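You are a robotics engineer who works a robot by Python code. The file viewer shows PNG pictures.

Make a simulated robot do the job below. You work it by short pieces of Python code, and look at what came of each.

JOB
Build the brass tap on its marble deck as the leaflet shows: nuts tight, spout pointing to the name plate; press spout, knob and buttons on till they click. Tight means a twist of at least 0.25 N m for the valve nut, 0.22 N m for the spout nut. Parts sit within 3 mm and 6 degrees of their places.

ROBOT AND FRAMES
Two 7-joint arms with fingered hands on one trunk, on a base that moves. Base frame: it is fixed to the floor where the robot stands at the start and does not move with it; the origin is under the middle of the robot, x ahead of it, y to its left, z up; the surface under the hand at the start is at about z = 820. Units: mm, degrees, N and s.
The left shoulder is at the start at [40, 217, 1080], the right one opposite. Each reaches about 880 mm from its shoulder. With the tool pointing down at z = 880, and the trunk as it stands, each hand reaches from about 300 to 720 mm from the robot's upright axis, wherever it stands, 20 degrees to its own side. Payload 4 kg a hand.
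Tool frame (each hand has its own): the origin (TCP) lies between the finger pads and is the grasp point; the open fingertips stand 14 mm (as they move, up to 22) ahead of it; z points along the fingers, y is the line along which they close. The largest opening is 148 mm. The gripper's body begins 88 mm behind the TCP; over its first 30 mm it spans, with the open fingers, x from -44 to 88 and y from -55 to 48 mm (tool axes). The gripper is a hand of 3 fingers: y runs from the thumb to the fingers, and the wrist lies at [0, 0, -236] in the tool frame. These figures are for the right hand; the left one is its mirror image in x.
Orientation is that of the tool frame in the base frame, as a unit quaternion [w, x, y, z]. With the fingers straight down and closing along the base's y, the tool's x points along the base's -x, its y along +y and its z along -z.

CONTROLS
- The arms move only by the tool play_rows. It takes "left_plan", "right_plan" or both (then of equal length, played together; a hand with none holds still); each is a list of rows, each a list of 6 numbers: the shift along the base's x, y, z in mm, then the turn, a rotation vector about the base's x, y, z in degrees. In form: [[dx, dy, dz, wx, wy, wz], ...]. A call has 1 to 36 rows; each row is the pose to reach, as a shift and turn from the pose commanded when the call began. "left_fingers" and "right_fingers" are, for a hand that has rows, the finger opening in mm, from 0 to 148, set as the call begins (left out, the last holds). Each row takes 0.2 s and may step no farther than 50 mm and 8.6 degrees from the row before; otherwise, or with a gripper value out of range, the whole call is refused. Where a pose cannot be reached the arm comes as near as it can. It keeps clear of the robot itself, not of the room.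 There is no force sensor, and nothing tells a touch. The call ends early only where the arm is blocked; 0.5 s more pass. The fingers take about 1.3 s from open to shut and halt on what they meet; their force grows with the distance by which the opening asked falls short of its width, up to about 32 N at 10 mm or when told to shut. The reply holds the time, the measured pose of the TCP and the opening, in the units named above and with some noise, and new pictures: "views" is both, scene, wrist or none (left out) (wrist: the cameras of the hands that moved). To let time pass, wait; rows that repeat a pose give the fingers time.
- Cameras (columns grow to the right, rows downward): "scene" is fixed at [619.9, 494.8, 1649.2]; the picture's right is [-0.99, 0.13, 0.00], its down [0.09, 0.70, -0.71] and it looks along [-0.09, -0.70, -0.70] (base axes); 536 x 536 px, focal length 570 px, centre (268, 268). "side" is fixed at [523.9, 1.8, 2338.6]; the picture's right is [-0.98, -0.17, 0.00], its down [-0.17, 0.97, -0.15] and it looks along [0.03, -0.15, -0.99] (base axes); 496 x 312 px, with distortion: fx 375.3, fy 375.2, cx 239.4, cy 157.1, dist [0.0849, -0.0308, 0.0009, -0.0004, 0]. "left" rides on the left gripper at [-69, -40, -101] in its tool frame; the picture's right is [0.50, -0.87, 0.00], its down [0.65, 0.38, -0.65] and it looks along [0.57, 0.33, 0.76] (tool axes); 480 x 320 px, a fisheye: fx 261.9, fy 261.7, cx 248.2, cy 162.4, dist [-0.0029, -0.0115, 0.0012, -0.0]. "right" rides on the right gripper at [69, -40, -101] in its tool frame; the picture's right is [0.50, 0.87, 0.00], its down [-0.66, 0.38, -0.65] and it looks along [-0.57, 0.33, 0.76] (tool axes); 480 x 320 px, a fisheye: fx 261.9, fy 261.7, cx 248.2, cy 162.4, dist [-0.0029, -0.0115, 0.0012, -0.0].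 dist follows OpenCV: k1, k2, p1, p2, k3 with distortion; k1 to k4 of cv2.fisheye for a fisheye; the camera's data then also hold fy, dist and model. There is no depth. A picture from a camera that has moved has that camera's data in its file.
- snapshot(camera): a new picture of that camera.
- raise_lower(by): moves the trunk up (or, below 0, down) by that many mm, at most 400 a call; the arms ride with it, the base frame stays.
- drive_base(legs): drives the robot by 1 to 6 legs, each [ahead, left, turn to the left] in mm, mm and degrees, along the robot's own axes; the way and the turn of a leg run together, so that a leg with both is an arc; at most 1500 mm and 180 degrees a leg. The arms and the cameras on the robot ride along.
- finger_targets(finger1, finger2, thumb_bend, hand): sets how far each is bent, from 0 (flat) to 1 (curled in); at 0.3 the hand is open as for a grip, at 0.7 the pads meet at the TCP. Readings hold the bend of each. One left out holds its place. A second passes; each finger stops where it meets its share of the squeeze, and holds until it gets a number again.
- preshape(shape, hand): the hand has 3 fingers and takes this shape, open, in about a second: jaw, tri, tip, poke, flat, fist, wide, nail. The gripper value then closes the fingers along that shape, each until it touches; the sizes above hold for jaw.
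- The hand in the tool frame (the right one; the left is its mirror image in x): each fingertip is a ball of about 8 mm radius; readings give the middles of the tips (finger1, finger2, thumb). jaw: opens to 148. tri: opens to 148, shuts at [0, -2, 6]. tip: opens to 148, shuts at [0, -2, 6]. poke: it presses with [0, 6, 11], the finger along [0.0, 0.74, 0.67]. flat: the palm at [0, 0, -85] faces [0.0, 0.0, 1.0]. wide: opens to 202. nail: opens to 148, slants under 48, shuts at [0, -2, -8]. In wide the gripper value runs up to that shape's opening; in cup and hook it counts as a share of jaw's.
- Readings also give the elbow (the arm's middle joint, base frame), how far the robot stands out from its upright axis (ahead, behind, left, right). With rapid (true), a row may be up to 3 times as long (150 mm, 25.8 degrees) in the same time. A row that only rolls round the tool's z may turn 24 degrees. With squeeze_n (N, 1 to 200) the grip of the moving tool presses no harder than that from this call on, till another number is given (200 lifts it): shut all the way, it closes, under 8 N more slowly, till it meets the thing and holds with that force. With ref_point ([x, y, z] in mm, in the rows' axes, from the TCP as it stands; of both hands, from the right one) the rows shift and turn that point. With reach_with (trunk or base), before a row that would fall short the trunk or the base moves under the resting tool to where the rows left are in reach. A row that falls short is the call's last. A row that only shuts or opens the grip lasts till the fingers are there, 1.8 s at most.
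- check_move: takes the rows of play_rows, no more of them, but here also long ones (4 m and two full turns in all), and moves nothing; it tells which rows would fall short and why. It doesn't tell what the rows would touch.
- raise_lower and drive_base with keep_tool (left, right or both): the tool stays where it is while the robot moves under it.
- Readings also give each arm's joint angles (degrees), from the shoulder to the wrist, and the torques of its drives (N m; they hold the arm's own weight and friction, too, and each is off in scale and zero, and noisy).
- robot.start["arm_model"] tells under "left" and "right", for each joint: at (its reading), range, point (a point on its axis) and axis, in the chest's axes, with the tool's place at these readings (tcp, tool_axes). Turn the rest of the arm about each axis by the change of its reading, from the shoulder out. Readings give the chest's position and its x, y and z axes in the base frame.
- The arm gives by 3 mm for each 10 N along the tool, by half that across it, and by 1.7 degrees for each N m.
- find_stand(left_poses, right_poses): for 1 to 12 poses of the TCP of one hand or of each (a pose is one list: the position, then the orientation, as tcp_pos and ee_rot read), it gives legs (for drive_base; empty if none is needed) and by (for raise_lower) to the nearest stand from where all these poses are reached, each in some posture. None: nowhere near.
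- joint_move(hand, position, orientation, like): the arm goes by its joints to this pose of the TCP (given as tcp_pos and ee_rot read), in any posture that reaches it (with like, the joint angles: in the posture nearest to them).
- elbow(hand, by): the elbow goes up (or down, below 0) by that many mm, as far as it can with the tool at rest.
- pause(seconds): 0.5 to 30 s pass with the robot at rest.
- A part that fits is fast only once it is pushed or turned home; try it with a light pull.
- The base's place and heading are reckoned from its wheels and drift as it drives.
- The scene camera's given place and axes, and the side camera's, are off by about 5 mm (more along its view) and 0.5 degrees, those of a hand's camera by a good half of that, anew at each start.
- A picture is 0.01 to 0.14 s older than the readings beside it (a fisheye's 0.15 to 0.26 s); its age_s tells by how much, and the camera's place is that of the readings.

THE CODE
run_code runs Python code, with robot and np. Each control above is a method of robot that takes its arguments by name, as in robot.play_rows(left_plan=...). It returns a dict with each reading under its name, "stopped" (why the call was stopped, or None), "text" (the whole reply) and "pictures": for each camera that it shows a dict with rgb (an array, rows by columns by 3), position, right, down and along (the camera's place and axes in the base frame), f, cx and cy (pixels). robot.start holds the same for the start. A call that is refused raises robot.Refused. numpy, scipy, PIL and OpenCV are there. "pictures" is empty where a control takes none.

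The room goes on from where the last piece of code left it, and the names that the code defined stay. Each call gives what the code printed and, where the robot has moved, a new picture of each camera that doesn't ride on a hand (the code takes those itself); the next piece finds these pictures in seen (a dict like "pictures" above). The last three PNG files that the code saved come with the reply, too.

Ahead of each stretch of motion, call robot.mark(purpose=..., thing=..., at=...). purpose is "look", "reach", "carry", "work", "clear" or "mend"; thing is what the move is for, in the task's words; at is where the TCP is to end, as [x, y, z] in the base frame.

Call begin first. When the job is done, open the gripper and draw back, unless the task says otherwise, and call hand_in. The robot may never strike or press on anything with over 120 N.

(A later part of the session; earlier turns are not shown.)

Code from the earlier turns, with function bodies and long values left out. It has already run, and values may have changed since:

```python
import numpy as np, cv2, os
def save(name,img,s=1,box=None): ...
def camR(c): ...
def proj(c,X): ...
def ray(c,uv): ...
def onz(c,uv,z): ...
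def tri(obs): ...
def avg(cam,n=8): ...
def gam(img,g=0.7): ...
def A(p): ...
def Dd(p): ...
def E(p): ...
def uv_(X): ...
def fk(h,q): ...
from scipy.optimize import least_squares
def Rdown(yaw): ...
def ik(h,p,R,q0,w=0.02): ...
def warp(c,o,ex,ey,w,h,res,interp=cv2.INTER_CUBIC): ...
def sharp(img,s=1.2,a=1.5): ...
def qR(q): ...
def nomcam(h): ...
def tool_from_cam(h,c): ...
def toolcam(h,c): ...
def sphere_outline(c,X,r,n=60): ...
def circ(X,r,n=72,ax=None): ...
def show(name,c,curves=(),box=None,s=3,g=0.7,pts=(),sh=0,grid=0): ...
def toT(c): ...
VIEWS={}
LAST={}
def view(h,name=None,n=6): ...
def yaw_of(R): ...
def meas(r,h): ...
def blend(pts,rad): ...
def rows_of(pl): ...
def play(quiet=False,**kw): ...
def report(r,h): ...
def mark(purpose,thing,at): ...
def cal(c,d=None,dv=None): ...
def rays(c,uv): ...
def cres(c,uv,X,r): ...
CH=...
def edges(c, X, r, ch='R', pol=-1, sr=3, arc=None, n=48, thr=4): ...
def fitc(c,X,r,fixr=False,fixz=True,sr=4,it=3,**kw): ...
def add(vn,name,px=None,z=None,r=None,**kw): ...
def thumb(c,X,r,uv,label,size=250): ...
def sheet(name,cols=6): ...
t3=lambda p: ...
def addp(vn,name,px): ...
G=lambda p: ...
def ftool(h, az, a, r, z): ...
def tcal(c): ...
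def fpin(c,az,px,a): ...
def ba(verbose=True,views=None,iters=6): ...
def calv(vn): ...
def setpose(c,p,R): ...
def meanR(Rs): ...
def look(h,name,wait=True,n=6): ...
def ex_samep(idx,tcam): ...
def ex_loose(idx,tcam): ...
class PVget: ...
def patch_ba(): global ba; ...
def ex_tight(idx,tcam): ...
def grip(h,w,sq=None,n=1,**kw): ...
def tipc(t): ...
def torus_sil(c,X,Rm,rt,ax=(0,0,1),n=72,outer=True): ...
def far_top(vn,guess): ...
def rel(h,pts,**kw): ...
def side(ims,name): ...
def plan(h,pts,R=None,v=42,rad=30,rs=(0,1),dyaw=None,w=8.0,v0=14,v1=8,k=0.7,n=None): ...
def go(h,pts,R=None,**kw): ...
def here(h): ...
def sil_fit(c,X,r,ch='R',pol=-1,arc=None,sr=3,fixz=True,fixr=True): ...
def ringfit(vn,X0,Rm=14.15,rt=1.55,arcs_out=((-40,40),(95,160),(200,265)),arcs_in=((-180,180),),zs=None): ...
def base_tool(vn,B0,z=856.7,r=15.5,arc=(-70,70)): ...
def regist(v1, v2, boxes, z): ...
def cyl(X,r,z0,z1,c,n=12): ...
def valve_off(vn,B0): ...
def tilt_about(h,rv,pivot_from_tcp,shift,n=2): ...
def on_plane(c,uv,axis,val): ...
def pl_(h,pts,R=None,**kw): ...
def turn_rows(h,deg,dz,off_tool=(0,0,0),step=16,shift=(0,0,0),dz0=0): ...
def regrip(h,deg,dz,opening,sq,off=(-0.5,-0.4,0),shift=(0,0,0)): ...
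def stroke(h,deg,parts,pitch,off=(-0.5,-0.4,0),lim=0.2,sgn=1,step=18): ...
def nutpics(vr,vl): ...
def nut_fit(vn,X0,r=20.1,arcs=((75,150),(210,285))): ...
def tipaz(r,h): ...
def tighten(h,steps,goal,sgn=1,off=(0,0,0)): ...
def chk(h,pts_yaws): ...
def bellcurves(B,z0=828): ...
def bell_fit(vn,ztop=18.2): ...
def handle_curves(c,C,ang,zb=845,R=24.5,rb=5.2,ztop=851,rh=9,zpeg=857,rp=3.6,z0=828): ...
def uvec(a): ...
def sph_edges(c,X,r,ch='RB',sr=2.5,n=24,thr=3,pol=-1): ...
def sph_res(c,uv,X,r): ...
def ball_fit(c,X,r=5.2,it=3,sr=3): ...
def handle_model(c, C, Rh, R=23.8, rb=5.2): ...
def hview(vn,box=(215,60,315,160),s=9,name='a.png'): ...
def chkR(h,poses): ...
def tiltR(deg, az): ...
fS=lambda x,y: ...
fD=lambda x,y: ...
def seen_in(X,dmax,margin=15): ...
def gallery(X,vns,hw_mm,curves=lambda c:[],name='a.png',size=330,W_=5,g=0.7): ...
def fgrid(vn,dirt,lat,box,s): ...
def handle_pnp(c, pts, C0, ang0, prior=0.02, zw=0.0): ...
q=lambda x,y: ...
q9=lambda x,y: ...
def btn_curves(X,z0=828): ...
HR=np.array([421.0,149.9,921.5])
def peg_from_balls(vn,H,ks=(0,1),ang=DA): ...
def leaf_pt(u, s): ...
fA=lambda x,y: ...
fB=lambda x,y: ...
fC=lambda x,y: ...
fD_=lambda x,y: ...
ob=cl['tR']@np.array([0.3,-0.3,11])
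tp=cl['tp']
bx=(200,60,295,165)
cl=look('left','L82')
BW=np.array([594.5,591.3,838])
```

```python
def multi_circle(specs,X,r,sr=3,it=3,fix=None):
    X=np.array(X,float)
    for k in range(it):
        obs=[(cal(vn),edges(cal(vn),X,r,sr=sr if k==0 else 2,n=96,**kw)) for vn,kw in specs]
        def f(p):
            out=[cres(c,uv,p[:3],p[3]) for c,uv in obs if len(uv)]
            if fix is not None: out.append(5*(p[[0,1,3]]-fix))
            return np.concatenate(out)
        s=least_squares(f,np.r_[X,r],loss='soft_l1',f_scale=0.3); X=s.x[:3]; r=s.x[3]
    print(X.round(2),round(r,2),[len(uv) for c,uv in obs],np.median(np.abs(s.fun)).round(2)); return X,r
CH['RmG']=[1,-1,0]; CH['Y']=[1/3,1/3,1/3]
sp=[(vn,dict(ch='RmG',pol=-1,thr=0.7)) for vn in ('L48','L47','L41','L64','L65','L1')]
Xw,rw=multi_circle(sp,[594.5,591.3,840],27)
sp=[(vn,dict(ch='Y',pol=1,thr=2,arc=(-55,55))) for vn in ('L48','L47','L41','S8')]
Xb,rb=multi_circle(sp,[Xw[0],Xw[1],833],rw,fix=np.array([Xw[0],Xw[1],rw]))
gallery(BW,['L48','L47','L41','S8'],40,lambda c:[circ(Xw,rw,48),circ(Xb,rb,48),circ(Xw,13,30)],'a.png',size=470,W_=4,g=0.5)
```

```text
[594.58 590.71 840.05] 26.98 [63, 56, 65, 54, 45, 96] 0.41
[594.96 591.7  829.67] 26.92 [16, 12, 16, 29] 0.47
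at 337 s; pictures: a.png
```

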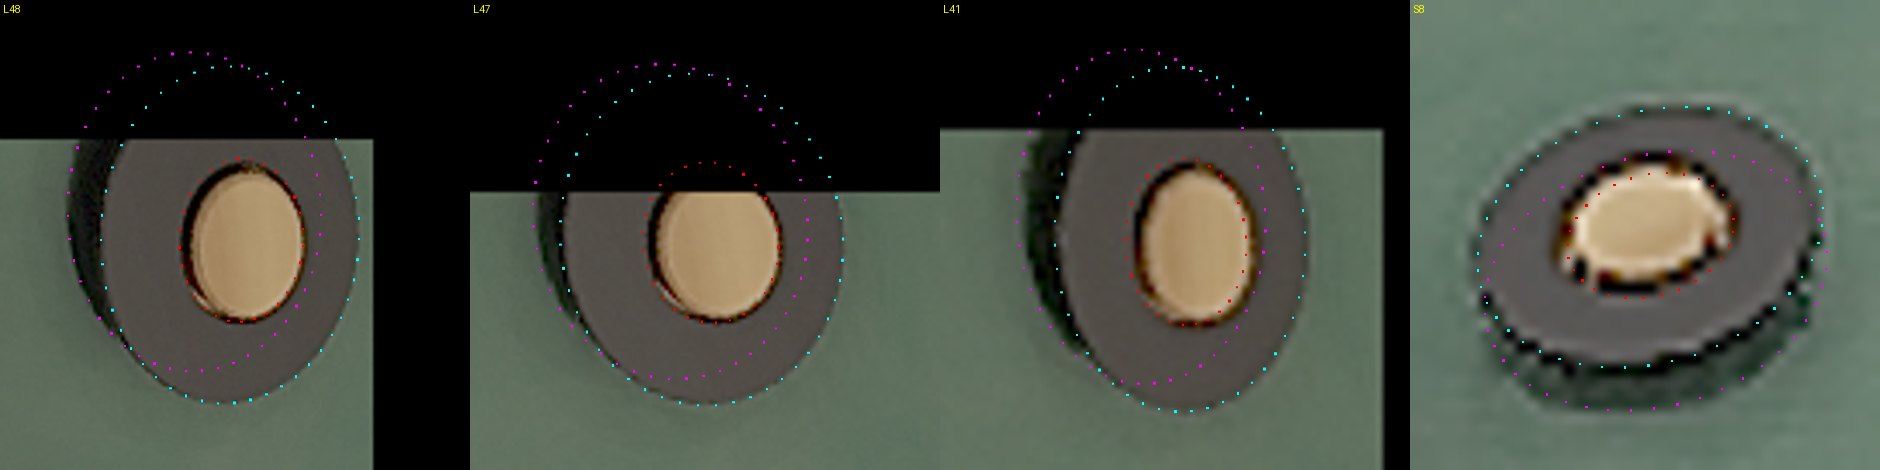

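```python
FL=np.array([383.8,28.5,849.4])
print(seen_in(FL,300,20))
gallery(FL-[0,0,10],['R30','R31','R32','R37','R42','L50','L53','S8'],48,lambda c:[circ(FL,20,40),circ(FL,12.3,30),circ([*FL[:2],835],28,48),circ([*FL[:2],828.5],28,48)],'a.png',size=440,W_=4,g=0.6)
```

```text
[(202, 'R30', 45), (223, 'R34', 49), (233, 'R33', 46), (245, 'R38', 64), (246, 'L17', 54), (247, 'L18', 54), (247, 'L19', 54), (252, 'L16', 53), (253, 'L24', 52), (259, 'L53', 45), (260, 'R32', 40), (265, 'R37', 55), (267, 'L23', 48), (267, 'L52', 44), (270, 'L22', 48), (272, 'L51', 43), (283, 'R3', 44), (284, 'R4', 45), (284, 'R5', 45), (284, 'R6', 45), (284, 'R7', 45), (284, 'R8', 45), (284, 'R9', 44), (285, 'L50', 41), (285, 'R10', 45), (285, 'R11', 45)]
at 337 s; pictures: a.png
```

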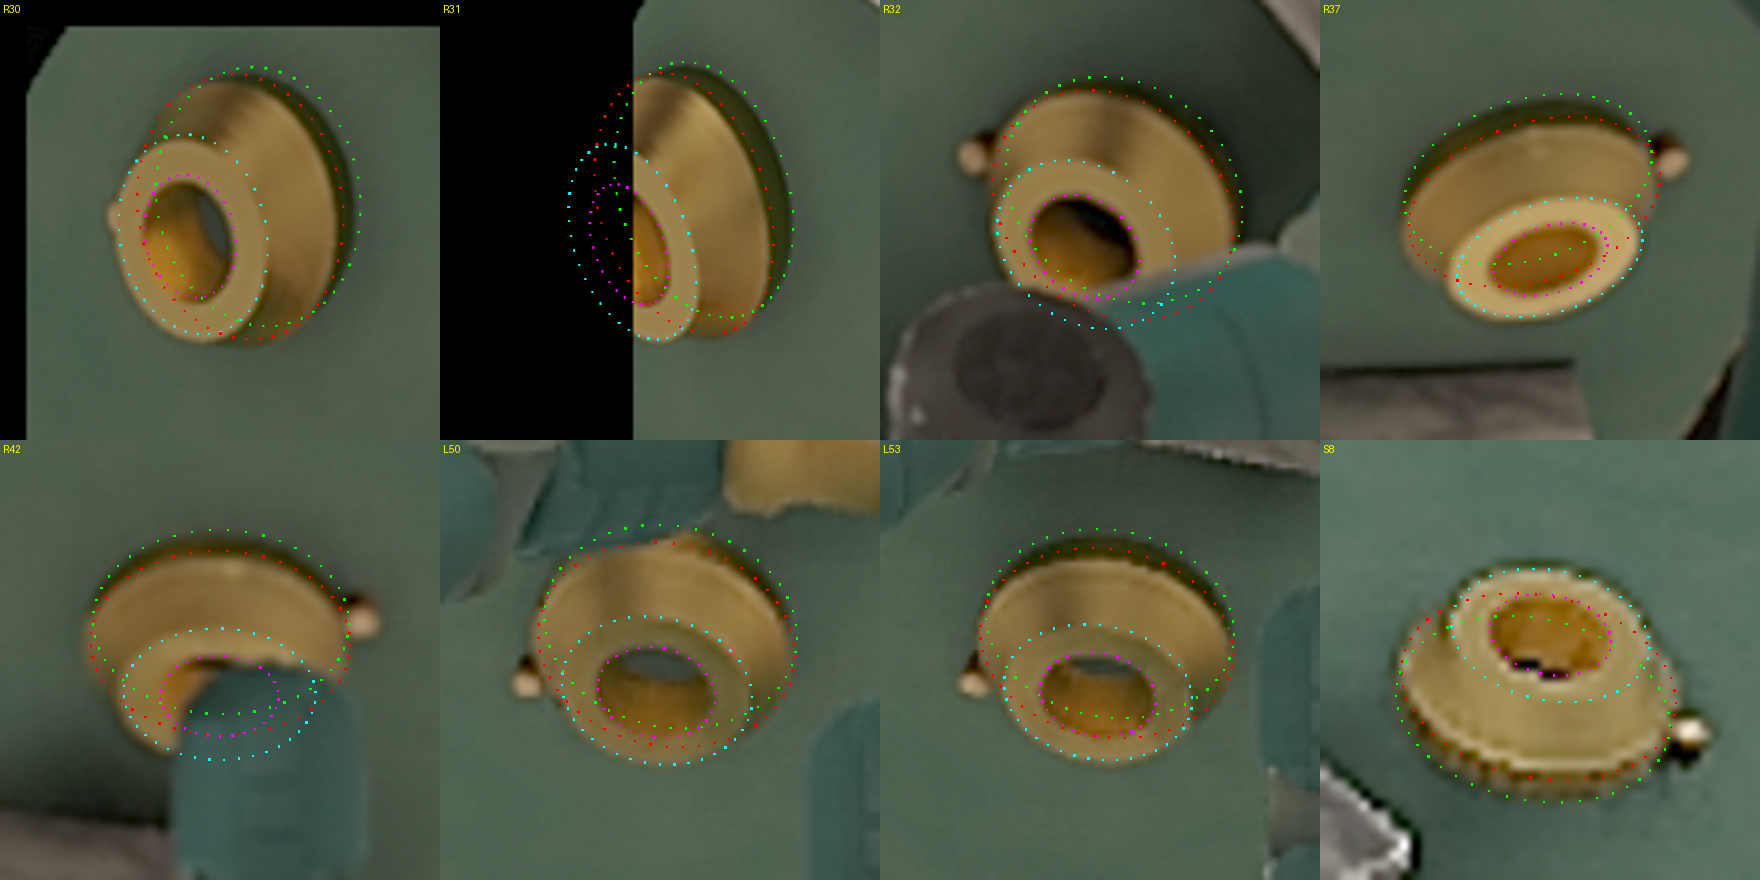

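```python
BW=np.array([594.6,590.8,840.0])
mark('reach','black washer',[BW[0],BW[1],846.4])
p=here('left')
pll=pl_('left',[[p[0],p[1],968],[450,400,972],[560,575,945],[BW[0],BW[1],915],[BW[0],BW[1],872]],R=Rdown(10),rs=(0.1,0.8),v=46,v0=10,v1=6,rad=35)
plr=pl_('right',[[385,15,935],[FL[0],FL[1],910],[FL[0],FL[1],878]],R=Rdown(120),rs=(0.0,0.75),v=30,v0=6,v1=6,rad=30,n=len(pll)-4)
plr=[(np.zeros(3),np.zeros(3))]*(len(pll)-len(plr))+plr
print(len(pll),len(plr))
r=play(left=pll,right=plr,left_fingers=64,right_fingers=68)
cl=look('left','L83'); cr=look('right','R44',wait=False)
side([show(None,cal(cl),curves=[circ(BW,27),circ(BW,12.8)],s=2,g=0.55),show(None,cal(cr),curves=[circ(FL,20),circ(FL,12.3),circ([*FL[:2],837],27.5)],s=2)],'a.png')
```

```text
16 16
t=341.1 left p=[593.2 590.6 870.3] err=[-0.7 -1.8 -0.9] yaw=10.2 rerr=[-0.  -0.   0.2] w=62.8 q=[99.2, 43.0, -101.6, 79.0, -115.0, 103.8, -77.9]
   tips=[[-34.1, 19.2, 6.1], [35.2, 19.8, 7.0], [-0.9, -40.1, 6.8]] tq=[19.49, -1.14, 7.88, -0.67, -0.04, 0.14, 0.15]
t=341.1 right p=[382.   27.9 876.5] err=[-3.  -1.1 -0.1] yaw=119.7 rerr=[-0.23 -0.12 -0.26] w=66.8 q=[95.6, 58.8, -90.0, 134.7, -121.2, 111.5, 10.6]
   tips=[[36.7, 21.1, 6.2], [-36.2, 21.3, 6.0], [0.6, -42.2, 6.3]] tq=[12.42, -0.25, 5.56, -1.27, -0.04, -0.02, -0.06]
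L83 tcp [594.   591.79 872.61] err [ 0.1  -0.61  1.41] rerr [0.03 0.03 0.14] read-cam [-0.61 -1.72 -0.52] w 62.8
R44 tcp [382.23  28.78 877.56] err [-2.77 -0.22  0.96] rerr [-0.21 -0.06 -0.25] read-cam [ 2.18 -0.2  -1.27] w 66.8
at 342 s; pictures: scene, side, a.png
```

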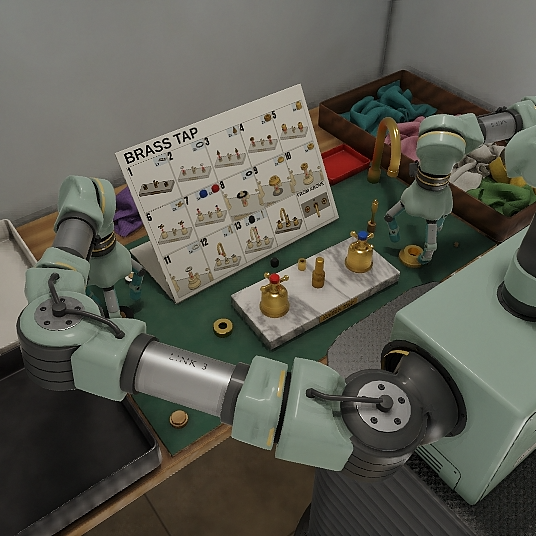

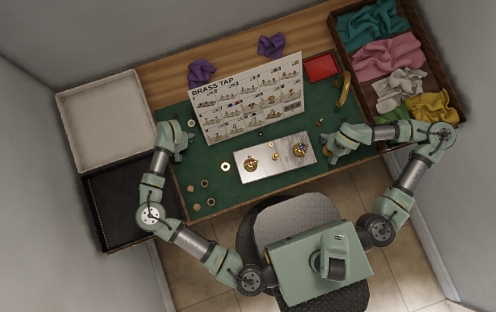

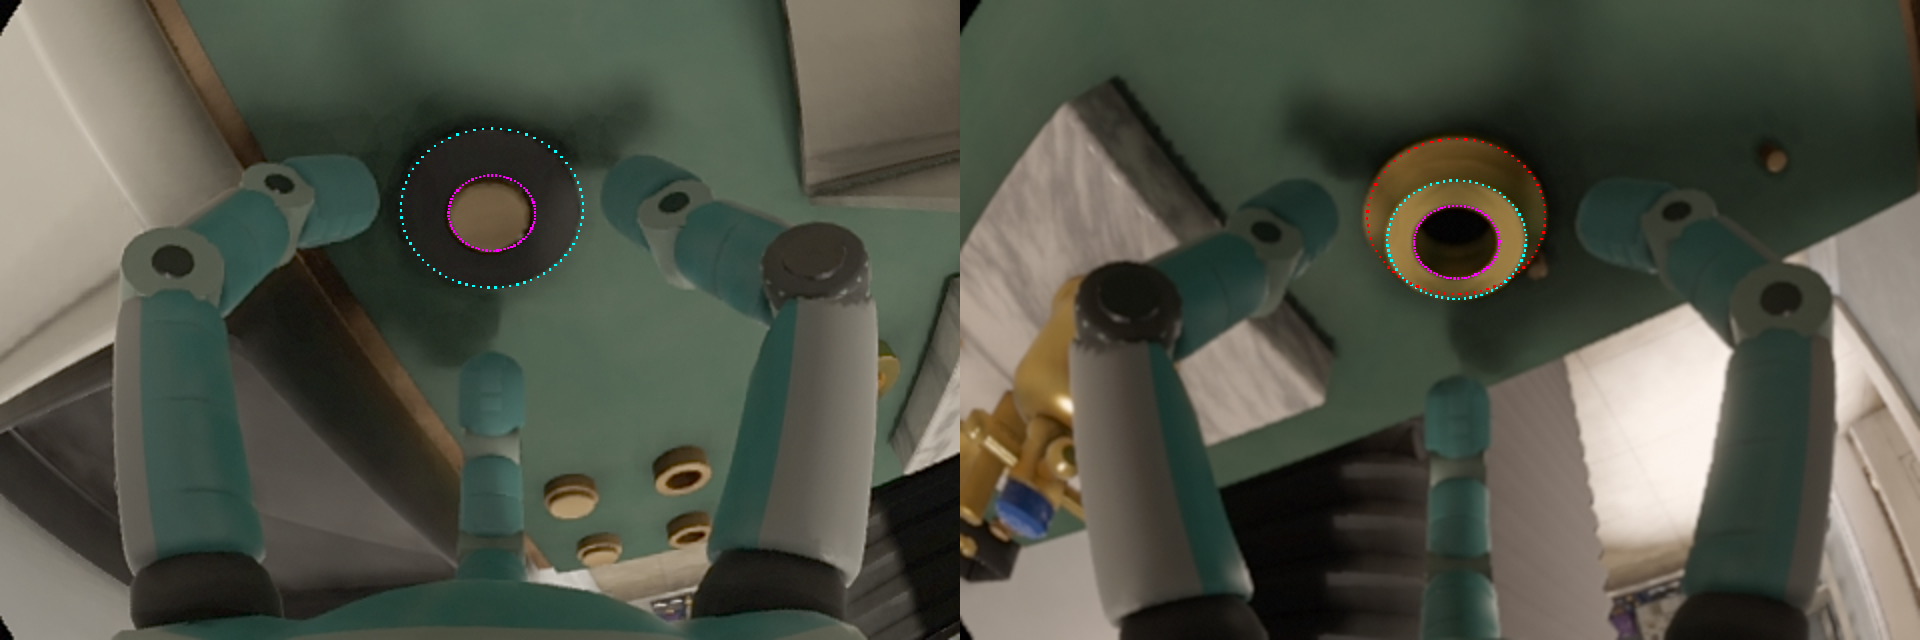

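```python
sp=[(vn,dict(ch='RmG',pol=-1,thr=0.7)) for vn in ('L48','L47','L83','L64','L65')]
Xw,rw=multi_circle(sp,BW,27)
X1,r1,uv,e=fitc(cal('L83'),Xw,rw,ch='RmG',thr=0.7,n=96); print(X1.round(2),r1,e)
Xf,rf,uv,e=fitc(cal('R44'),FL,12.3,ch='R',pol=1,n=96); print(Xf.round(2),rf,e)
dl=np.r_[X1[:2],Xw[2]-1+7.3]-VIEWS['L83']['tp']; dr=np.r_[Xf[:2],843.0]-VIEWS['R44']['tp']; print(dl,dr)
r=play(left=pl_('left',[here('left')+dl],v=10,v0=8,v1=3),right=pl_('right',[here('right')+dr+[0.5,0,0]],v=14,v0=10,v1=3))
cl=look('left','L84'); cr=look('right','R45',wait=False)
X1,r1,uv,e=fitc(cal('L84'),Xw,rw,ch='RmG',thr=0.7,n=96); print((X1-cl['tp']).round(2),r1,e)
Xf,rf,uv,e=fitc(cal('R45'),FL,12.3,ch='R',pol=1,n=96); print((Xf-cr['tp']).round(2),rf,e)
bx=(160,55,340,200)
side([show(None,cal(cl),curves=[circ(X1,r1),circ(X1-[0,0,2],r1)],box=bx,s=5,g=0.5,sh=0.6),show(None,cal(cr),curves=[circ(Xf,20),circ(Xf,12.3),circ([*Xf[:2],837],27.5)],box=bx,s=5,sh=0.6)],'a.png')
```

```text
[594.69 590.81 839.95] 27.01 [63, 56, 68, 54, 44] 0.4
[594.86 591.65 839.95] 27.156763290604996 0.2567174451090098
[383.87  28.88 849.4 ] 12.272654101197757 0.10396694512779867
[  0.858  -0.139 -26.358] [  1.635   0.101 -34.559]
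t=343.4 left p=[594.7 592.9 846.6] err=[-0.   0.7  1.8] yaw=10.2 rerr=[-0.  -0.   0.2] w=62.8 q=[96.3, 43.1, -101.4, 79.0, -115.5, 100.9, -76.5]
   tips=[[-34.1, 19.2, 6.1], [35.2, 19.8, 7.0], [-0.9, -40.1, 6.8]] tq=[18.43, -1.0, 7.92, -1.12, -0.01, 0.03, 0.21]
t=343.4 right p=[383.6  27.3 843.8] err=[-3.5 -1.8  1.8] yaw=119.7 rerr=[-0.11 -0.   -0.26] w=67.1 q=[91.0, 58.7, -91.9, 134.4, -125.2, 108.0, 12.0]
   tips=[[36.7, 21.1, 6.2], [-36.0, 20.9, 6.6], [0.6, -42.2, 6.3]] tq=[11.56, -0.44, 4.18, -0.37, -0.11, 0.06, -0.02]
L84 tcp [594.18 591.69 845.52] err [-0.58 -0.58  0.68] rerr [0.05 0.03 0.17] read-cam [1.16 0.73 1.46] w 62.8
R45 tcp [384.85  29.75 844.27] err [-2.29  0.65  2.23] rerr [-0.1  -0.04 -0.28] read-cam [ 0.61 -2.64 -0.78] w 67.4
[ 0.45 -0.72 -5.57] 26.965213984247523 0.22441122438813346
[-0.97  0.2   5.13] 12.418372537865718 0.11907699906755079
at 344 s; pictures: scene, side, a.png
```

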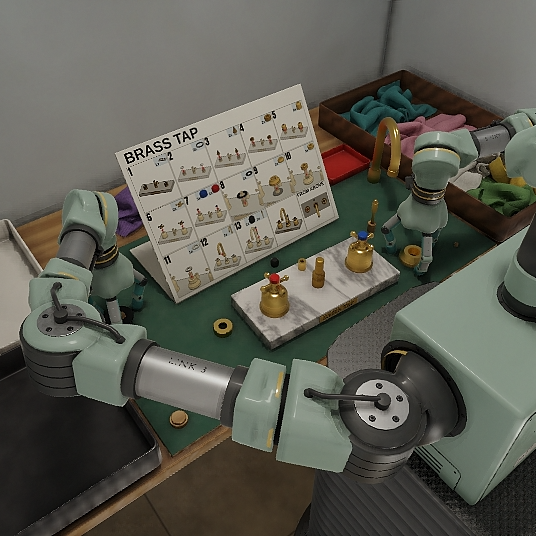

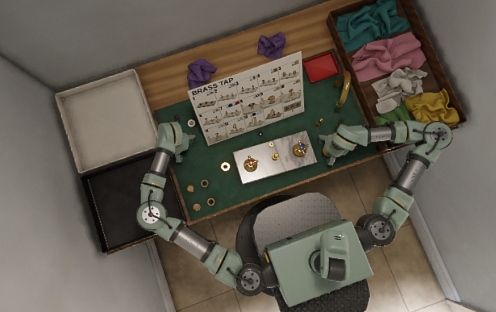

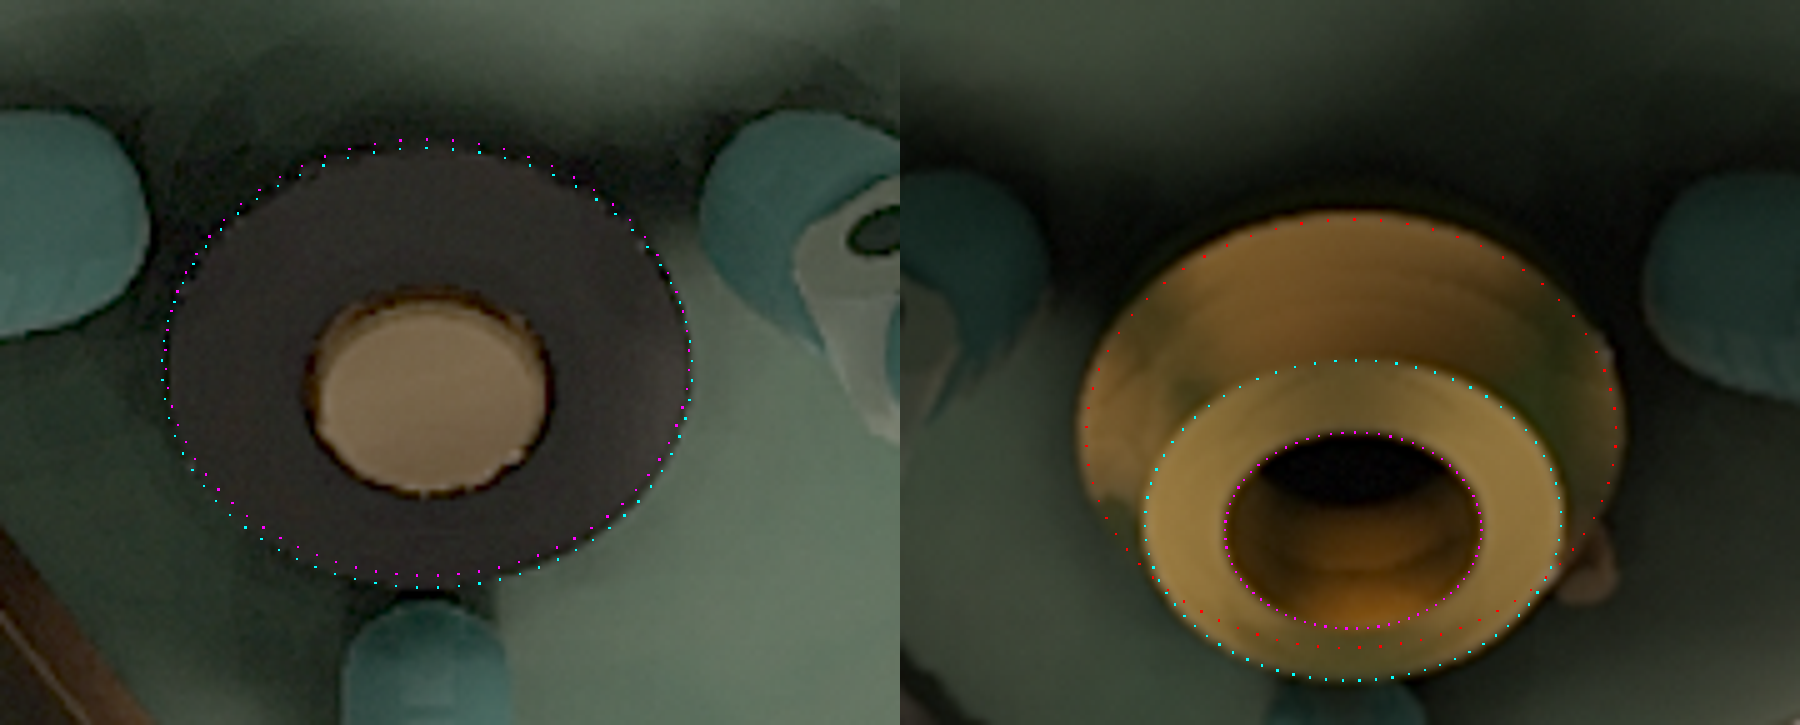

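```python
r=grip('right',0,12)
r=grip('left',50,1.5)
cl=look('left','L85'); cr=look('right','R46',wait=False)
print(cl['tips'],tipc(cl['tips']),tipc(cr['tips']))
X1,r1,uv,e=fitc(cal('L85'),Xw,rw,ch='RmG',thr=0.7,n=96); print((X1-cl['tp']).round(2),r1,e)
Xf,rf,uv,e=fitc(cal('R46'),FL,12.3,ch='R',pol=1,n=96); print((Xf-cr['tp']).round(2),rf,e)
side([show(None,cal(cl),curves=[circ(X1,r1)],box=bx,s=5,g=0.5,sh=0.6),show(None,cal(cr),curves=[circ(Xf,20),circ(Xf,12.3),circ([*Xf[:2],837],27.5)],box=bx,s=5,sh=0.6)],'a.png')
```

```text
t=344.9 right p=[384.2  27.3 843.7] err=[-3.  -1.8  1.7] yaw=119.7 rerr=[-0.23 -0.12 -0.26] w=54.4 q=[91.0, 58.7, -92.0, 134.3, -125.3, 108.0, 12.0]
   tips=[[30.1, 17.1, 5.9], [-31.7, 18.5, 6.0], [-0.3, -33.9, 5.7]] tq=[11.54, -0.34, 4.47, -0.68, -0.2, -0.2, -0.07]
t=346.2 left p=[594.8 592.5 846.6] err=[0.1 0.3 1.8] yaw=10.2 rerr=[-0.  -0.   0.2] w=49.7 q=[96.3, 43.0, -101.3, 79.0, -115.4, 100.9, -76.5]
   tips=[[-28.2, 18.4, 5.4], [29.3, 17.5, 5.6], [-0.1, -32.9, 6.2]] tq=[18.73, -0.5, 7.7, -0.93, -0.07, 0.08, 0.17]
L85 tcp [594.07 591.63 845.72] err [-0.68 -0.63  0.88] rerr [0.05 0.03 0.17] read-cam [1.25 0.68 1.46] w 51.0
R46 tcp [385.84  29.96 844.3 ] err [-1.3   0.86  2.26] rerr [-0.06 -0.15 -0.25] read-cam [ 1.75 -2.47 -0.33] w 50.4
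[[-29.2  17.7   6.5]
 [ 29.3  17.5   5.6]
 [ -0.1 -32.9   6.2]] (array([-0.007,  0.821,  6.1  ]), np.float64(25.721089708887362)) (array([-0.092,  1.053,  5.9  ]), np.float64(24.95285159135176))
[ 0.01  0.21 -5.77] 27.011627608396132 0.24687502767023967
[-1.74  0.06  5.1 ] 12.414087039813701 0.11303073797854579
at 347 s; pictures: scene, side, a.png
```

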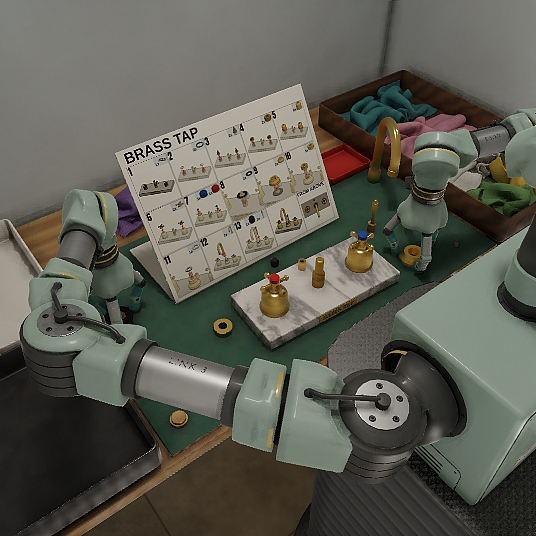

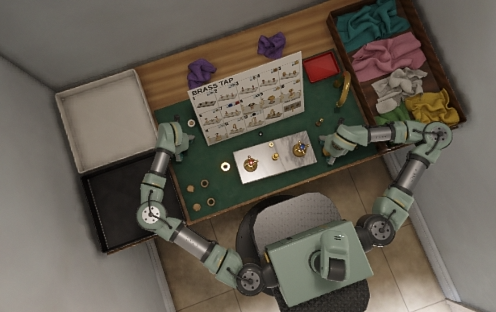

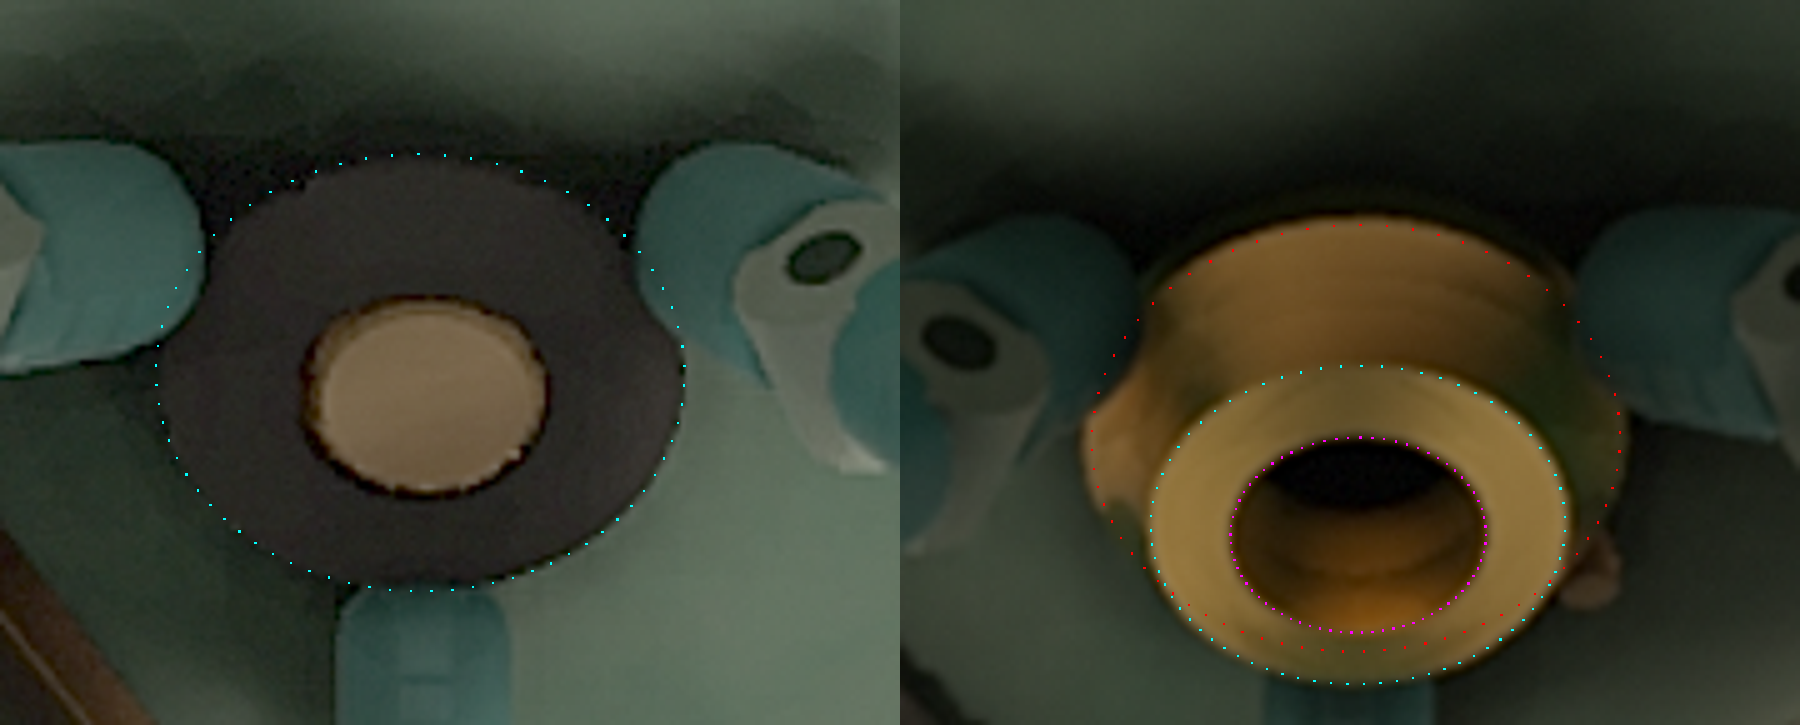

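```python
mark('carry','black washer',[425.7,252.3,871])
r=rel('left',[[0,0,16]],v=6,v0=4,v1=5)
cl=look('left','L86'); print(cl['tips'])
def disc_fit(vn,X0,r,**kw):
    c=cal(vn); X=np.array(X0,float); ax=np.array([0,0,1.])
    uv=edges(c,X,r,n=96,sr=4,**kw)
    X,_,uv,e=fitc(c,X,r,fixr=True,n=96,**kw)
    return X,uv,e
X1,uv,e=disc_fit('L86',cl['tp']+[0,0.2,-5.8],27,ch='RmG',thr=0.7); print((X1-cl['tp']).round(2),len(uv),e)
X1,r1,uv,e=fitc(cal('L86'),X1,27,ch='RmG',thr=0.7,n=96); print((X1-cl['tp']).round(2),r1,e)
show('a.png',cal(cl),curves=[circ(cl['tp']+[0,0.2,-5.8],27),circ(cl['tp']+[0,0.2,-5.8],12.8)],box=bx,s=5,g=0.5,sh=0.6)
RS=np.array([425.7,252.3])
print(chkR('left',[([560,540,960],Rdown(20)),([RS[0],RS[1],965],Rdown(27)),([RS[0],RS[1],871],Rdown(27))]))
```

```text
t=348.1 left p=[594.5 591.6 860.9] err=[-0.3 -0.7  0.1] yaw=9.9 rerr=[-0.   -0.   -0.06] w=50.8 q=[98.1, 43.0, -101.6, 78.9, -115.1, 102.5, -77.4]
   tips=[[-29.1, 16.3, 5.6], [28.9, 17.1, 5.1], [-0.1, -32.9, 6.2]] tq=[19.4, -0.42, 7.78, -0.83, -0.06, 0.15, 0.22]
L86 tcp [594.49 591.84 860.18] err [-0.27 -0.42 -0.67] rerr [ 0.05 -0.01  0.16] read-cam [-0.26 -1.12  1.37] w 50.8
[[-27.9  15.6   5.9]
 [ 30.4  15.6   6.3]
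 [ -0.1 -32.9   6.2]]
[-0.29 -0.29 -5.8 ] 51 0.29417820560848407
[-0.49 -0.31 -5.8 ] 26.867976403767397 0.3225208028240502
every row is in reach
left fingertips at the last pose, as now bent (base frame): [[463.0, -246.0, 865.0], [414.0, -214.0, 865.0], [413.0, -271.0, 865.0]]
at 349 s; pictures: scene, side, a.png
```

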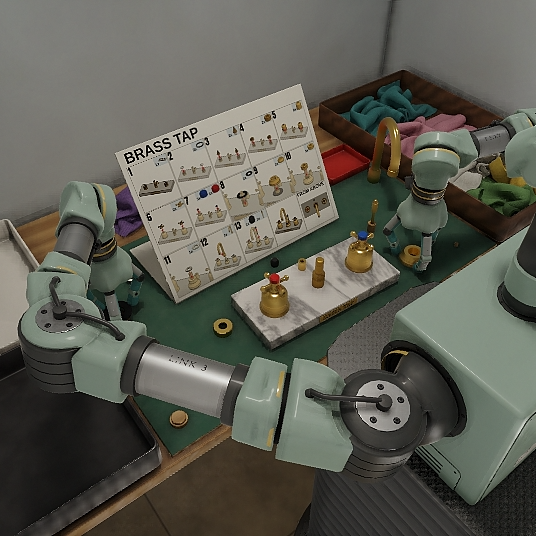

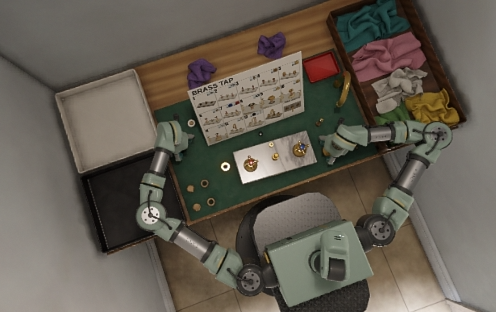

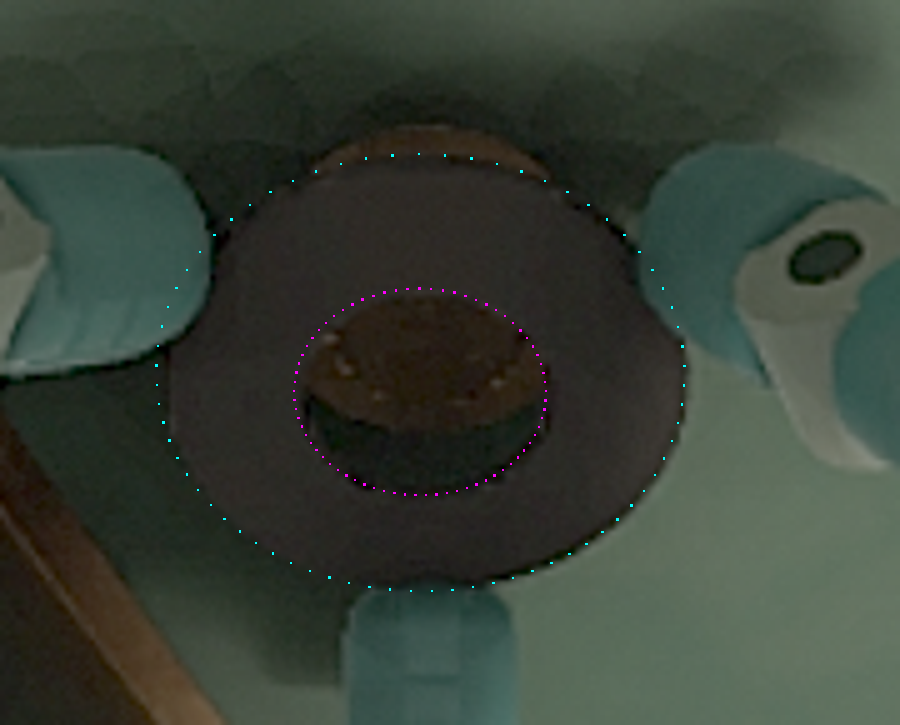

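```python
p=here('left')
r=go('left',[[p[0]-8,p[1],925],[490,545,966],[RS[0],RS[1]+4,972],[RS[0],RS[1]-0.5,945]],R=Rdown(27),rs=(0.15,0.85),v=42,v0=10,v1=7,rad=28)
cl=look('left','L87'); c=cal(cl); tp=cl['tp']; print(cl['tips'])
X1,uv,e=disc_fit('L87',tp+[-0.3,-0.3,-5.8],27,ch='Y',pol=1,thr=3,arc=(40,320)); print((X1-tp).round(2),len(uv),e)
show('a.png',c,curves=[circ(X1,27),circ(X1,12.6),circ([*RS,856.7],12),circ([*RS,922.7],8),circ([*RS,890],12)],box=(160,35,340,200),s=5.5,g=0.6,sh=0.6)
```

```text
t=352.8 left p=[425.5 252.2 944.7] err=[ 0.5 -1.2  0.5] yaw=27.0 rerr=[-0.    0.    0.01] w=48.8 q=[100.5, 10.2, -84.3, 105.7, -116.6, 115.7, -5.7]
   tips=[[-28.9, 17.4, 5.1], [29.5, 17.0, 5.6], [-0.1, -32.9, 6.2]] tq=[16.97, 1.53, 7.8, -1.02, -0.11, 0.0, 0.18]
L87 tcp [425.75 252.05 945.09] err [ 0.75 -1.35  0.89] rerr [-0.07  0.08 -0.03] read-cam [-0.45 -0.38 -0.81] w 48.8
[[-28.9  17.4   5.1]
 [ 29.5  17.    5.6]
 [ -0.1 -32.9   6.2]]
[-0.06 -0.1  -5.8 ] 51 0.3680141152524957
at 353 s; pictures: scene, side, a.png
```

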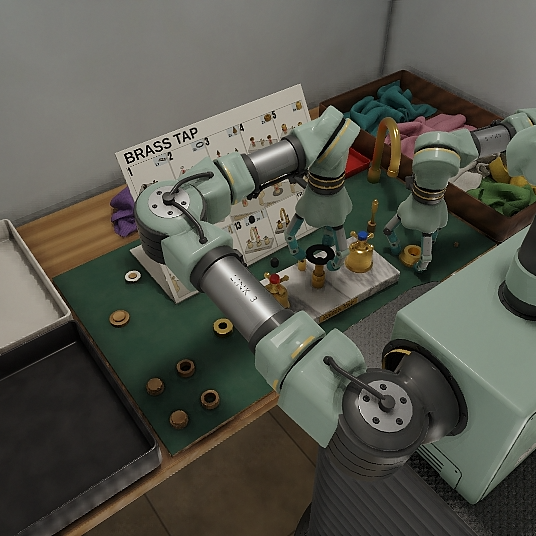

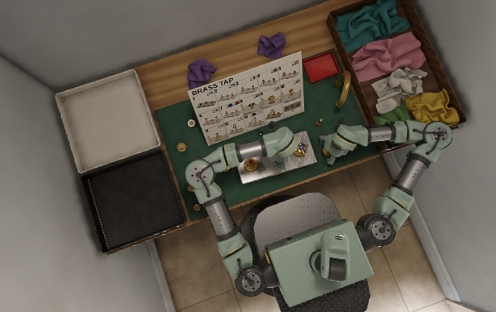

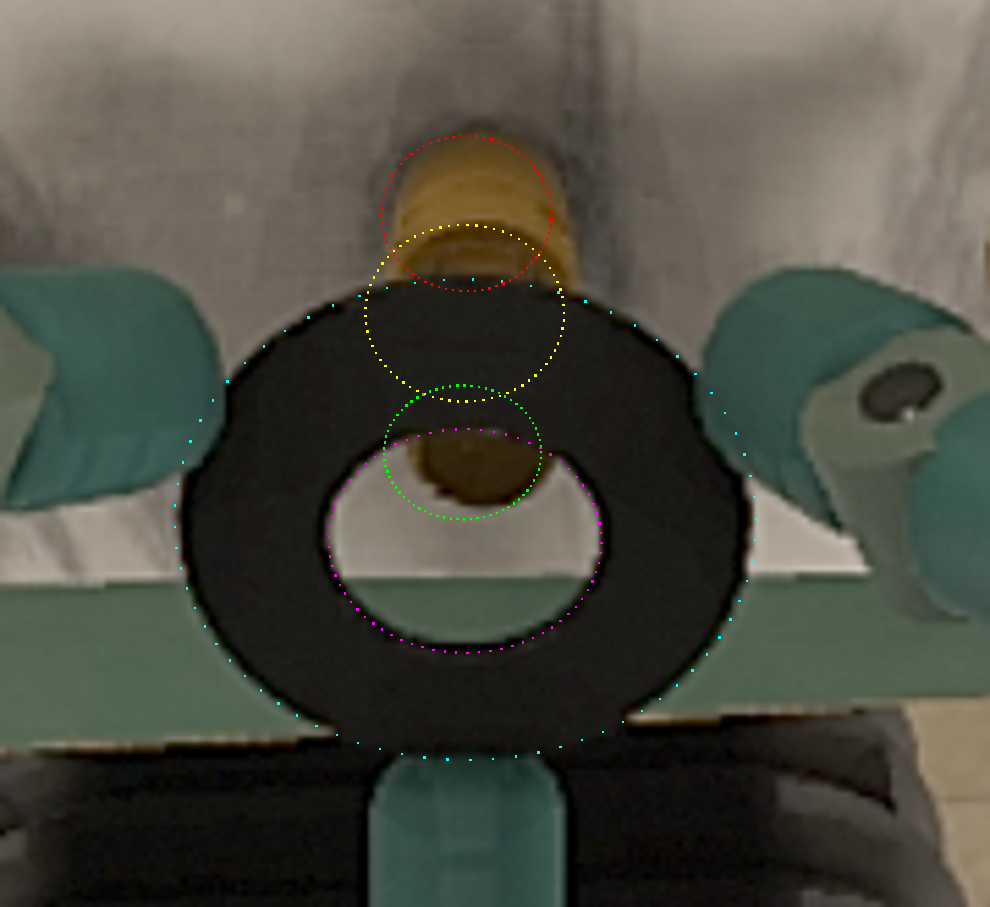

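```python
c=cal('L87')
Xb,rb,uv,e=fitc(c,[426,250,856.7],12,ch='RB',sr=4,arc=(-80,80),n=96); print('base',Xb.round(2),round(rb,2),len(uv),e)
Xb2,_,uv,e=fitc(c,[426,250,856.7],11.7,ch='RB',sr=4,arc=(-80,80),n=96,fixr=True); print('base fix',Xb2.round(2),len(uv),e)
Xt,rt,uv,e=fitc(c,[426.5,250,922.7],7.6,ch='R',pol=1,sr=4,arc=(100,260),n=96); print('top',Xt.round(2),round(rt,2),len(uv),e)
print(seen_in(np.array([426,251,890.]),200,20))
RS=np.array([426.0,250.5])
def riser_curves(P): return [circ([*P,856.7],11.7,40),circ([*P,877],11.7,40),circ([*P,889],11.7,40),circ([*P,889],7.7,30),circ([*P,922.7],7.7,30)]
gallery(np.array([*RS,890.]),['R32','R33','L46','L80','R26'],45,lambda c:riser_curves(RS),'a.png',size=380,W_=5,g=0.7)
```

```text
base [426.39 250.1  856.7 ] 11.2 43 0.11468556095461906
base fix [425.74 250.14 856.7 ] 43 0.2556223752404641
top [426.25 250.01 922.7 ] 7.33 43 0.203467452059197
[(140, 'R34', 40), (141, 'R23', 46), (142, 'R21', 45), (143, 'R22', 45), (144, 'R20', 44), (146, 'R18', 44), (147, 'R19', 43), (151, 'R33', 37), (166, 'R24', 52), (176, 'L87', 26), (182, 'R32', 30), (182, 'R36', 56), (185, 'R35', 55), (188, 'R16', 55), (193, 'R15', 54), (196, 'R14', 51)]
at 353 s; pictures: a.png
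```

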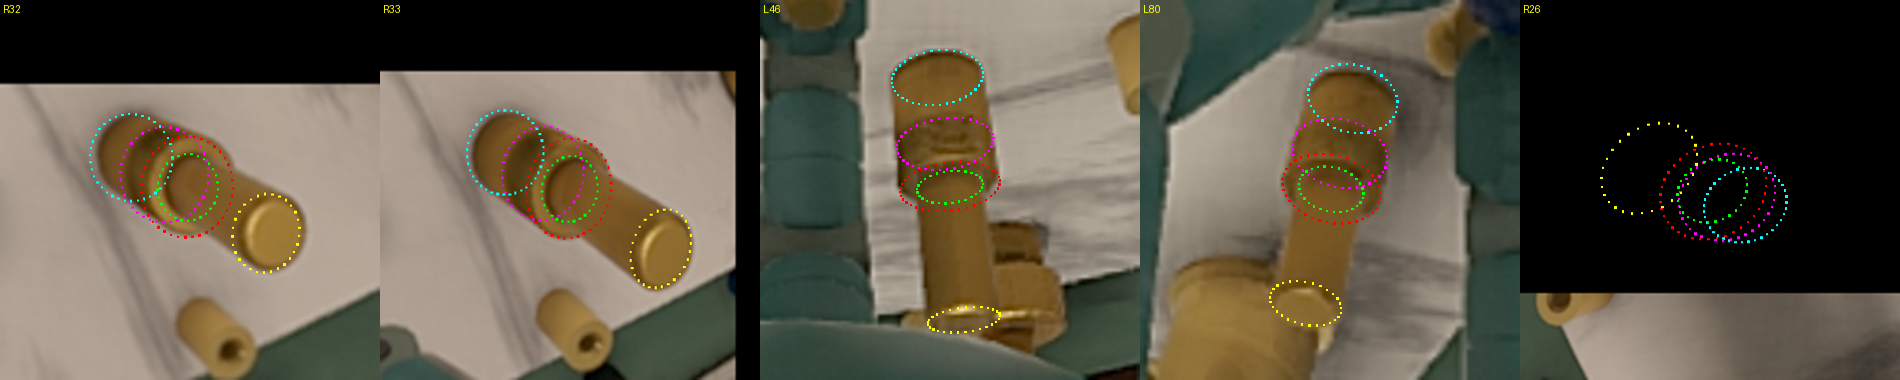

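```python
r=rel('left',[[0.6,-2.0,-10],[0.6,-2.0,-46]],v=14,v0=8,v1=4,rad=4)
cl=look('left','L88'); c=cal(cl); tp=cl['tp']
X1,uv,e=disc_fit('L88',tp+[0,0,-5.8],27,ch='Y',pol=1,thr=3,arc=(40,320)); print('washer',(X1-tp).round(2),len(uv),e)
Xt,rt,uv,e=fitc(c,[426.3,250,922.7],7.4,ch='RB',pol=-1,sr=4,arc=(90,270),n=96,fixr=True); print('top',(Xt-tp).round(2),len(uv),e)
Xb,rb,uv,e=fitc(c,[426.3,250,856.7],11.2,ch='RB',sr=4,arc=(-80,80),n=96,fixr=True); print('base',(Xb-tp).round(2),len(uv),e)
show('a.png',c,curves=[circ(X1,27),circ(X1,12.6),circ(Xb,11.2),circ(Xt,7.4),circ([*Xt[:2],888.5],11.2)],box=(160,45,340,210),s=5.5,g=0.6,sh=0.6)
```

```text
t=354.6 left p=[424.7 252.5 899.9] err=[-0.9  1.1  1.7] yaw=27.0 rerr=[-0.    0.    0.01] w=48.8 q=[95.9, 10.2, -87.2, 107.5, -120.1, 112.2, -2.7]
   tips=[[-28.9, 17.4, 5.1], [29.5, 17.0, 5.6], [-0.1, -32.9, 6.2]] tq=[17.1, 0.64, 8.05, -0.69, -0.14, -0.02, 0.19]
L88 tcp [424.36 251.53 900.2 ] err [-1.24  0.13  2.  ] rerr [-0.03  0.12 -0.04] read-cam [ 0.33  0.8  -0.51] w 48.8
washer [-0.11 -0.08 -5.8 ] 51 0.35385336387880034
top [ 0.75 -0.58 22.5 ] 45 0.31007826015988477
base [  1.94  -1.53 -43.5 ] 0 9
at 355 s; pictures: scene, side, a.png
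```

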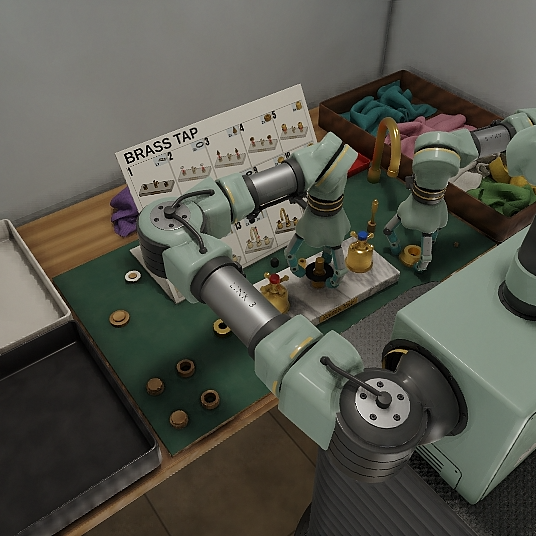

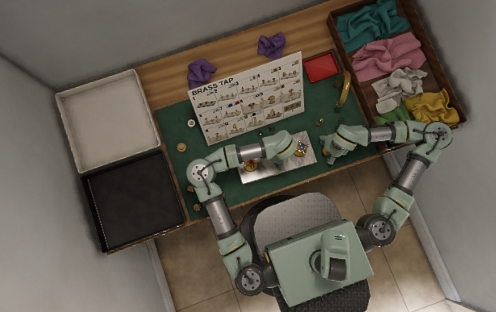

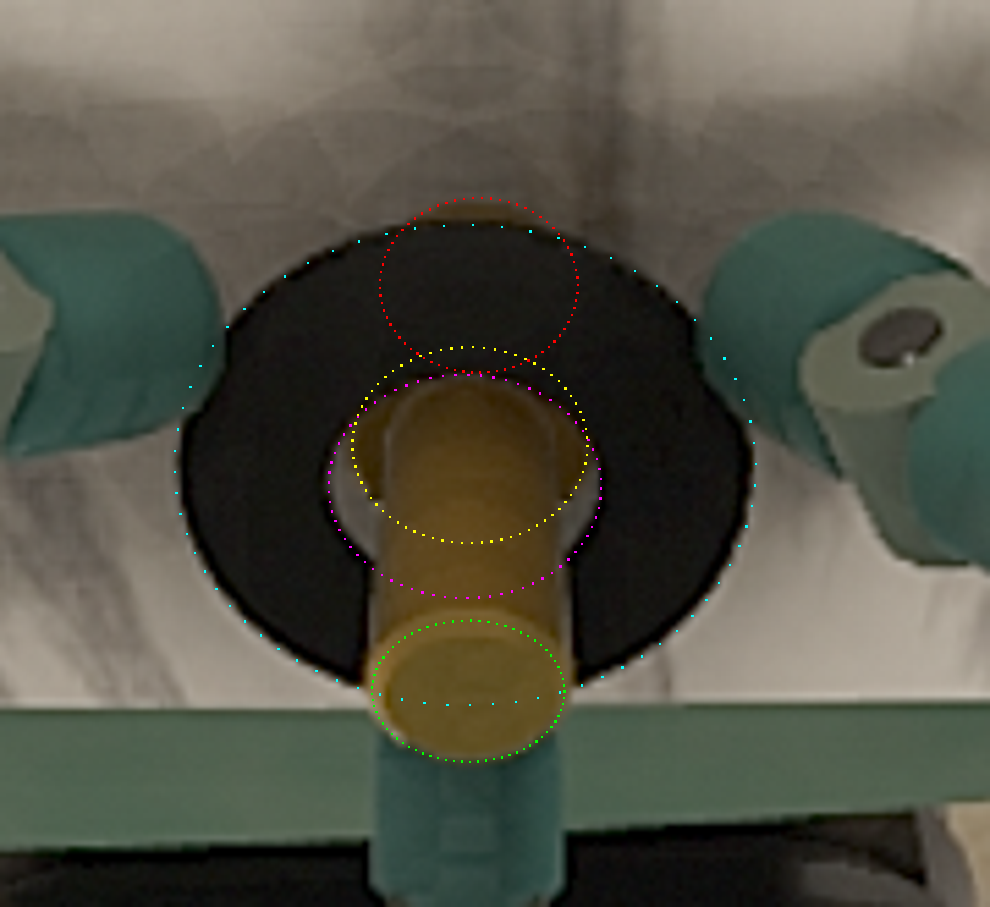

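```python
r=rel('left',[[1.2,-0.6,-2],[1.2,-0.6,-29.2]],v=7,v0=3,v1=3,rad=1)
cl=look('left','L89'); c=cal(cl); tp=cl['tp']; print(LAST['r']['left_joint torques'],cl['tips'])
X1,uv,e=disc_fit('L89',tp+[0,0,-5.8],27,ch='Y',pol=1,thr=3,arc=(40,320)); print('washer',(X1-tp).round(2),len(uv),e)
show('a.png',c,curves=[circ(tp+[-0.1,-0.1,-5.8],27),circ(tp+[-0.1,-0.1,-5.8],12.6),circ([tp[0],tp[1],888.5],11.2)],box=(160,55,340,240),s=5,g=0.6,sh=0.6)
```

```text
t=356.6 left p=[427.4 249.8 872.2] err=[ 0.6 -1.   3.2] yaw=27.1 rerr=[ 0.08 -0.08  0.12] w=49.0 q=[93.2, 9.9, -89.3, 107.3, -122.4, 109.9, -1.7]
   tips=[[-27.7, 17.4, 6.1], [30.1, 17.3, 6.4], [0.3, -32.8, 6.0]] tq=[15.64, -0.57, 6.14, -0.68, -0.2, -0.33, 0.19]
L89 tcp [427.65 250.44 872.52] err [ 0.85 -0.36  3.52] rerr [ 0.04 -0.16 -0.08] read-cam [-0.19 -2.15 -0.7 ] w 49.1
[15.28, -0.25, 6.16, -0.95, -0.27, -0.27, 0.14] [[-27.7  17.4   6.1]
 [ 30.1  17.3   6.4]
 [  0.3 -32.8   6. ]]
washer [-1.25  0.44 -5.8 ] 47 0.29698628919305614
at 357 s; pictures: scene, side, a.png
```

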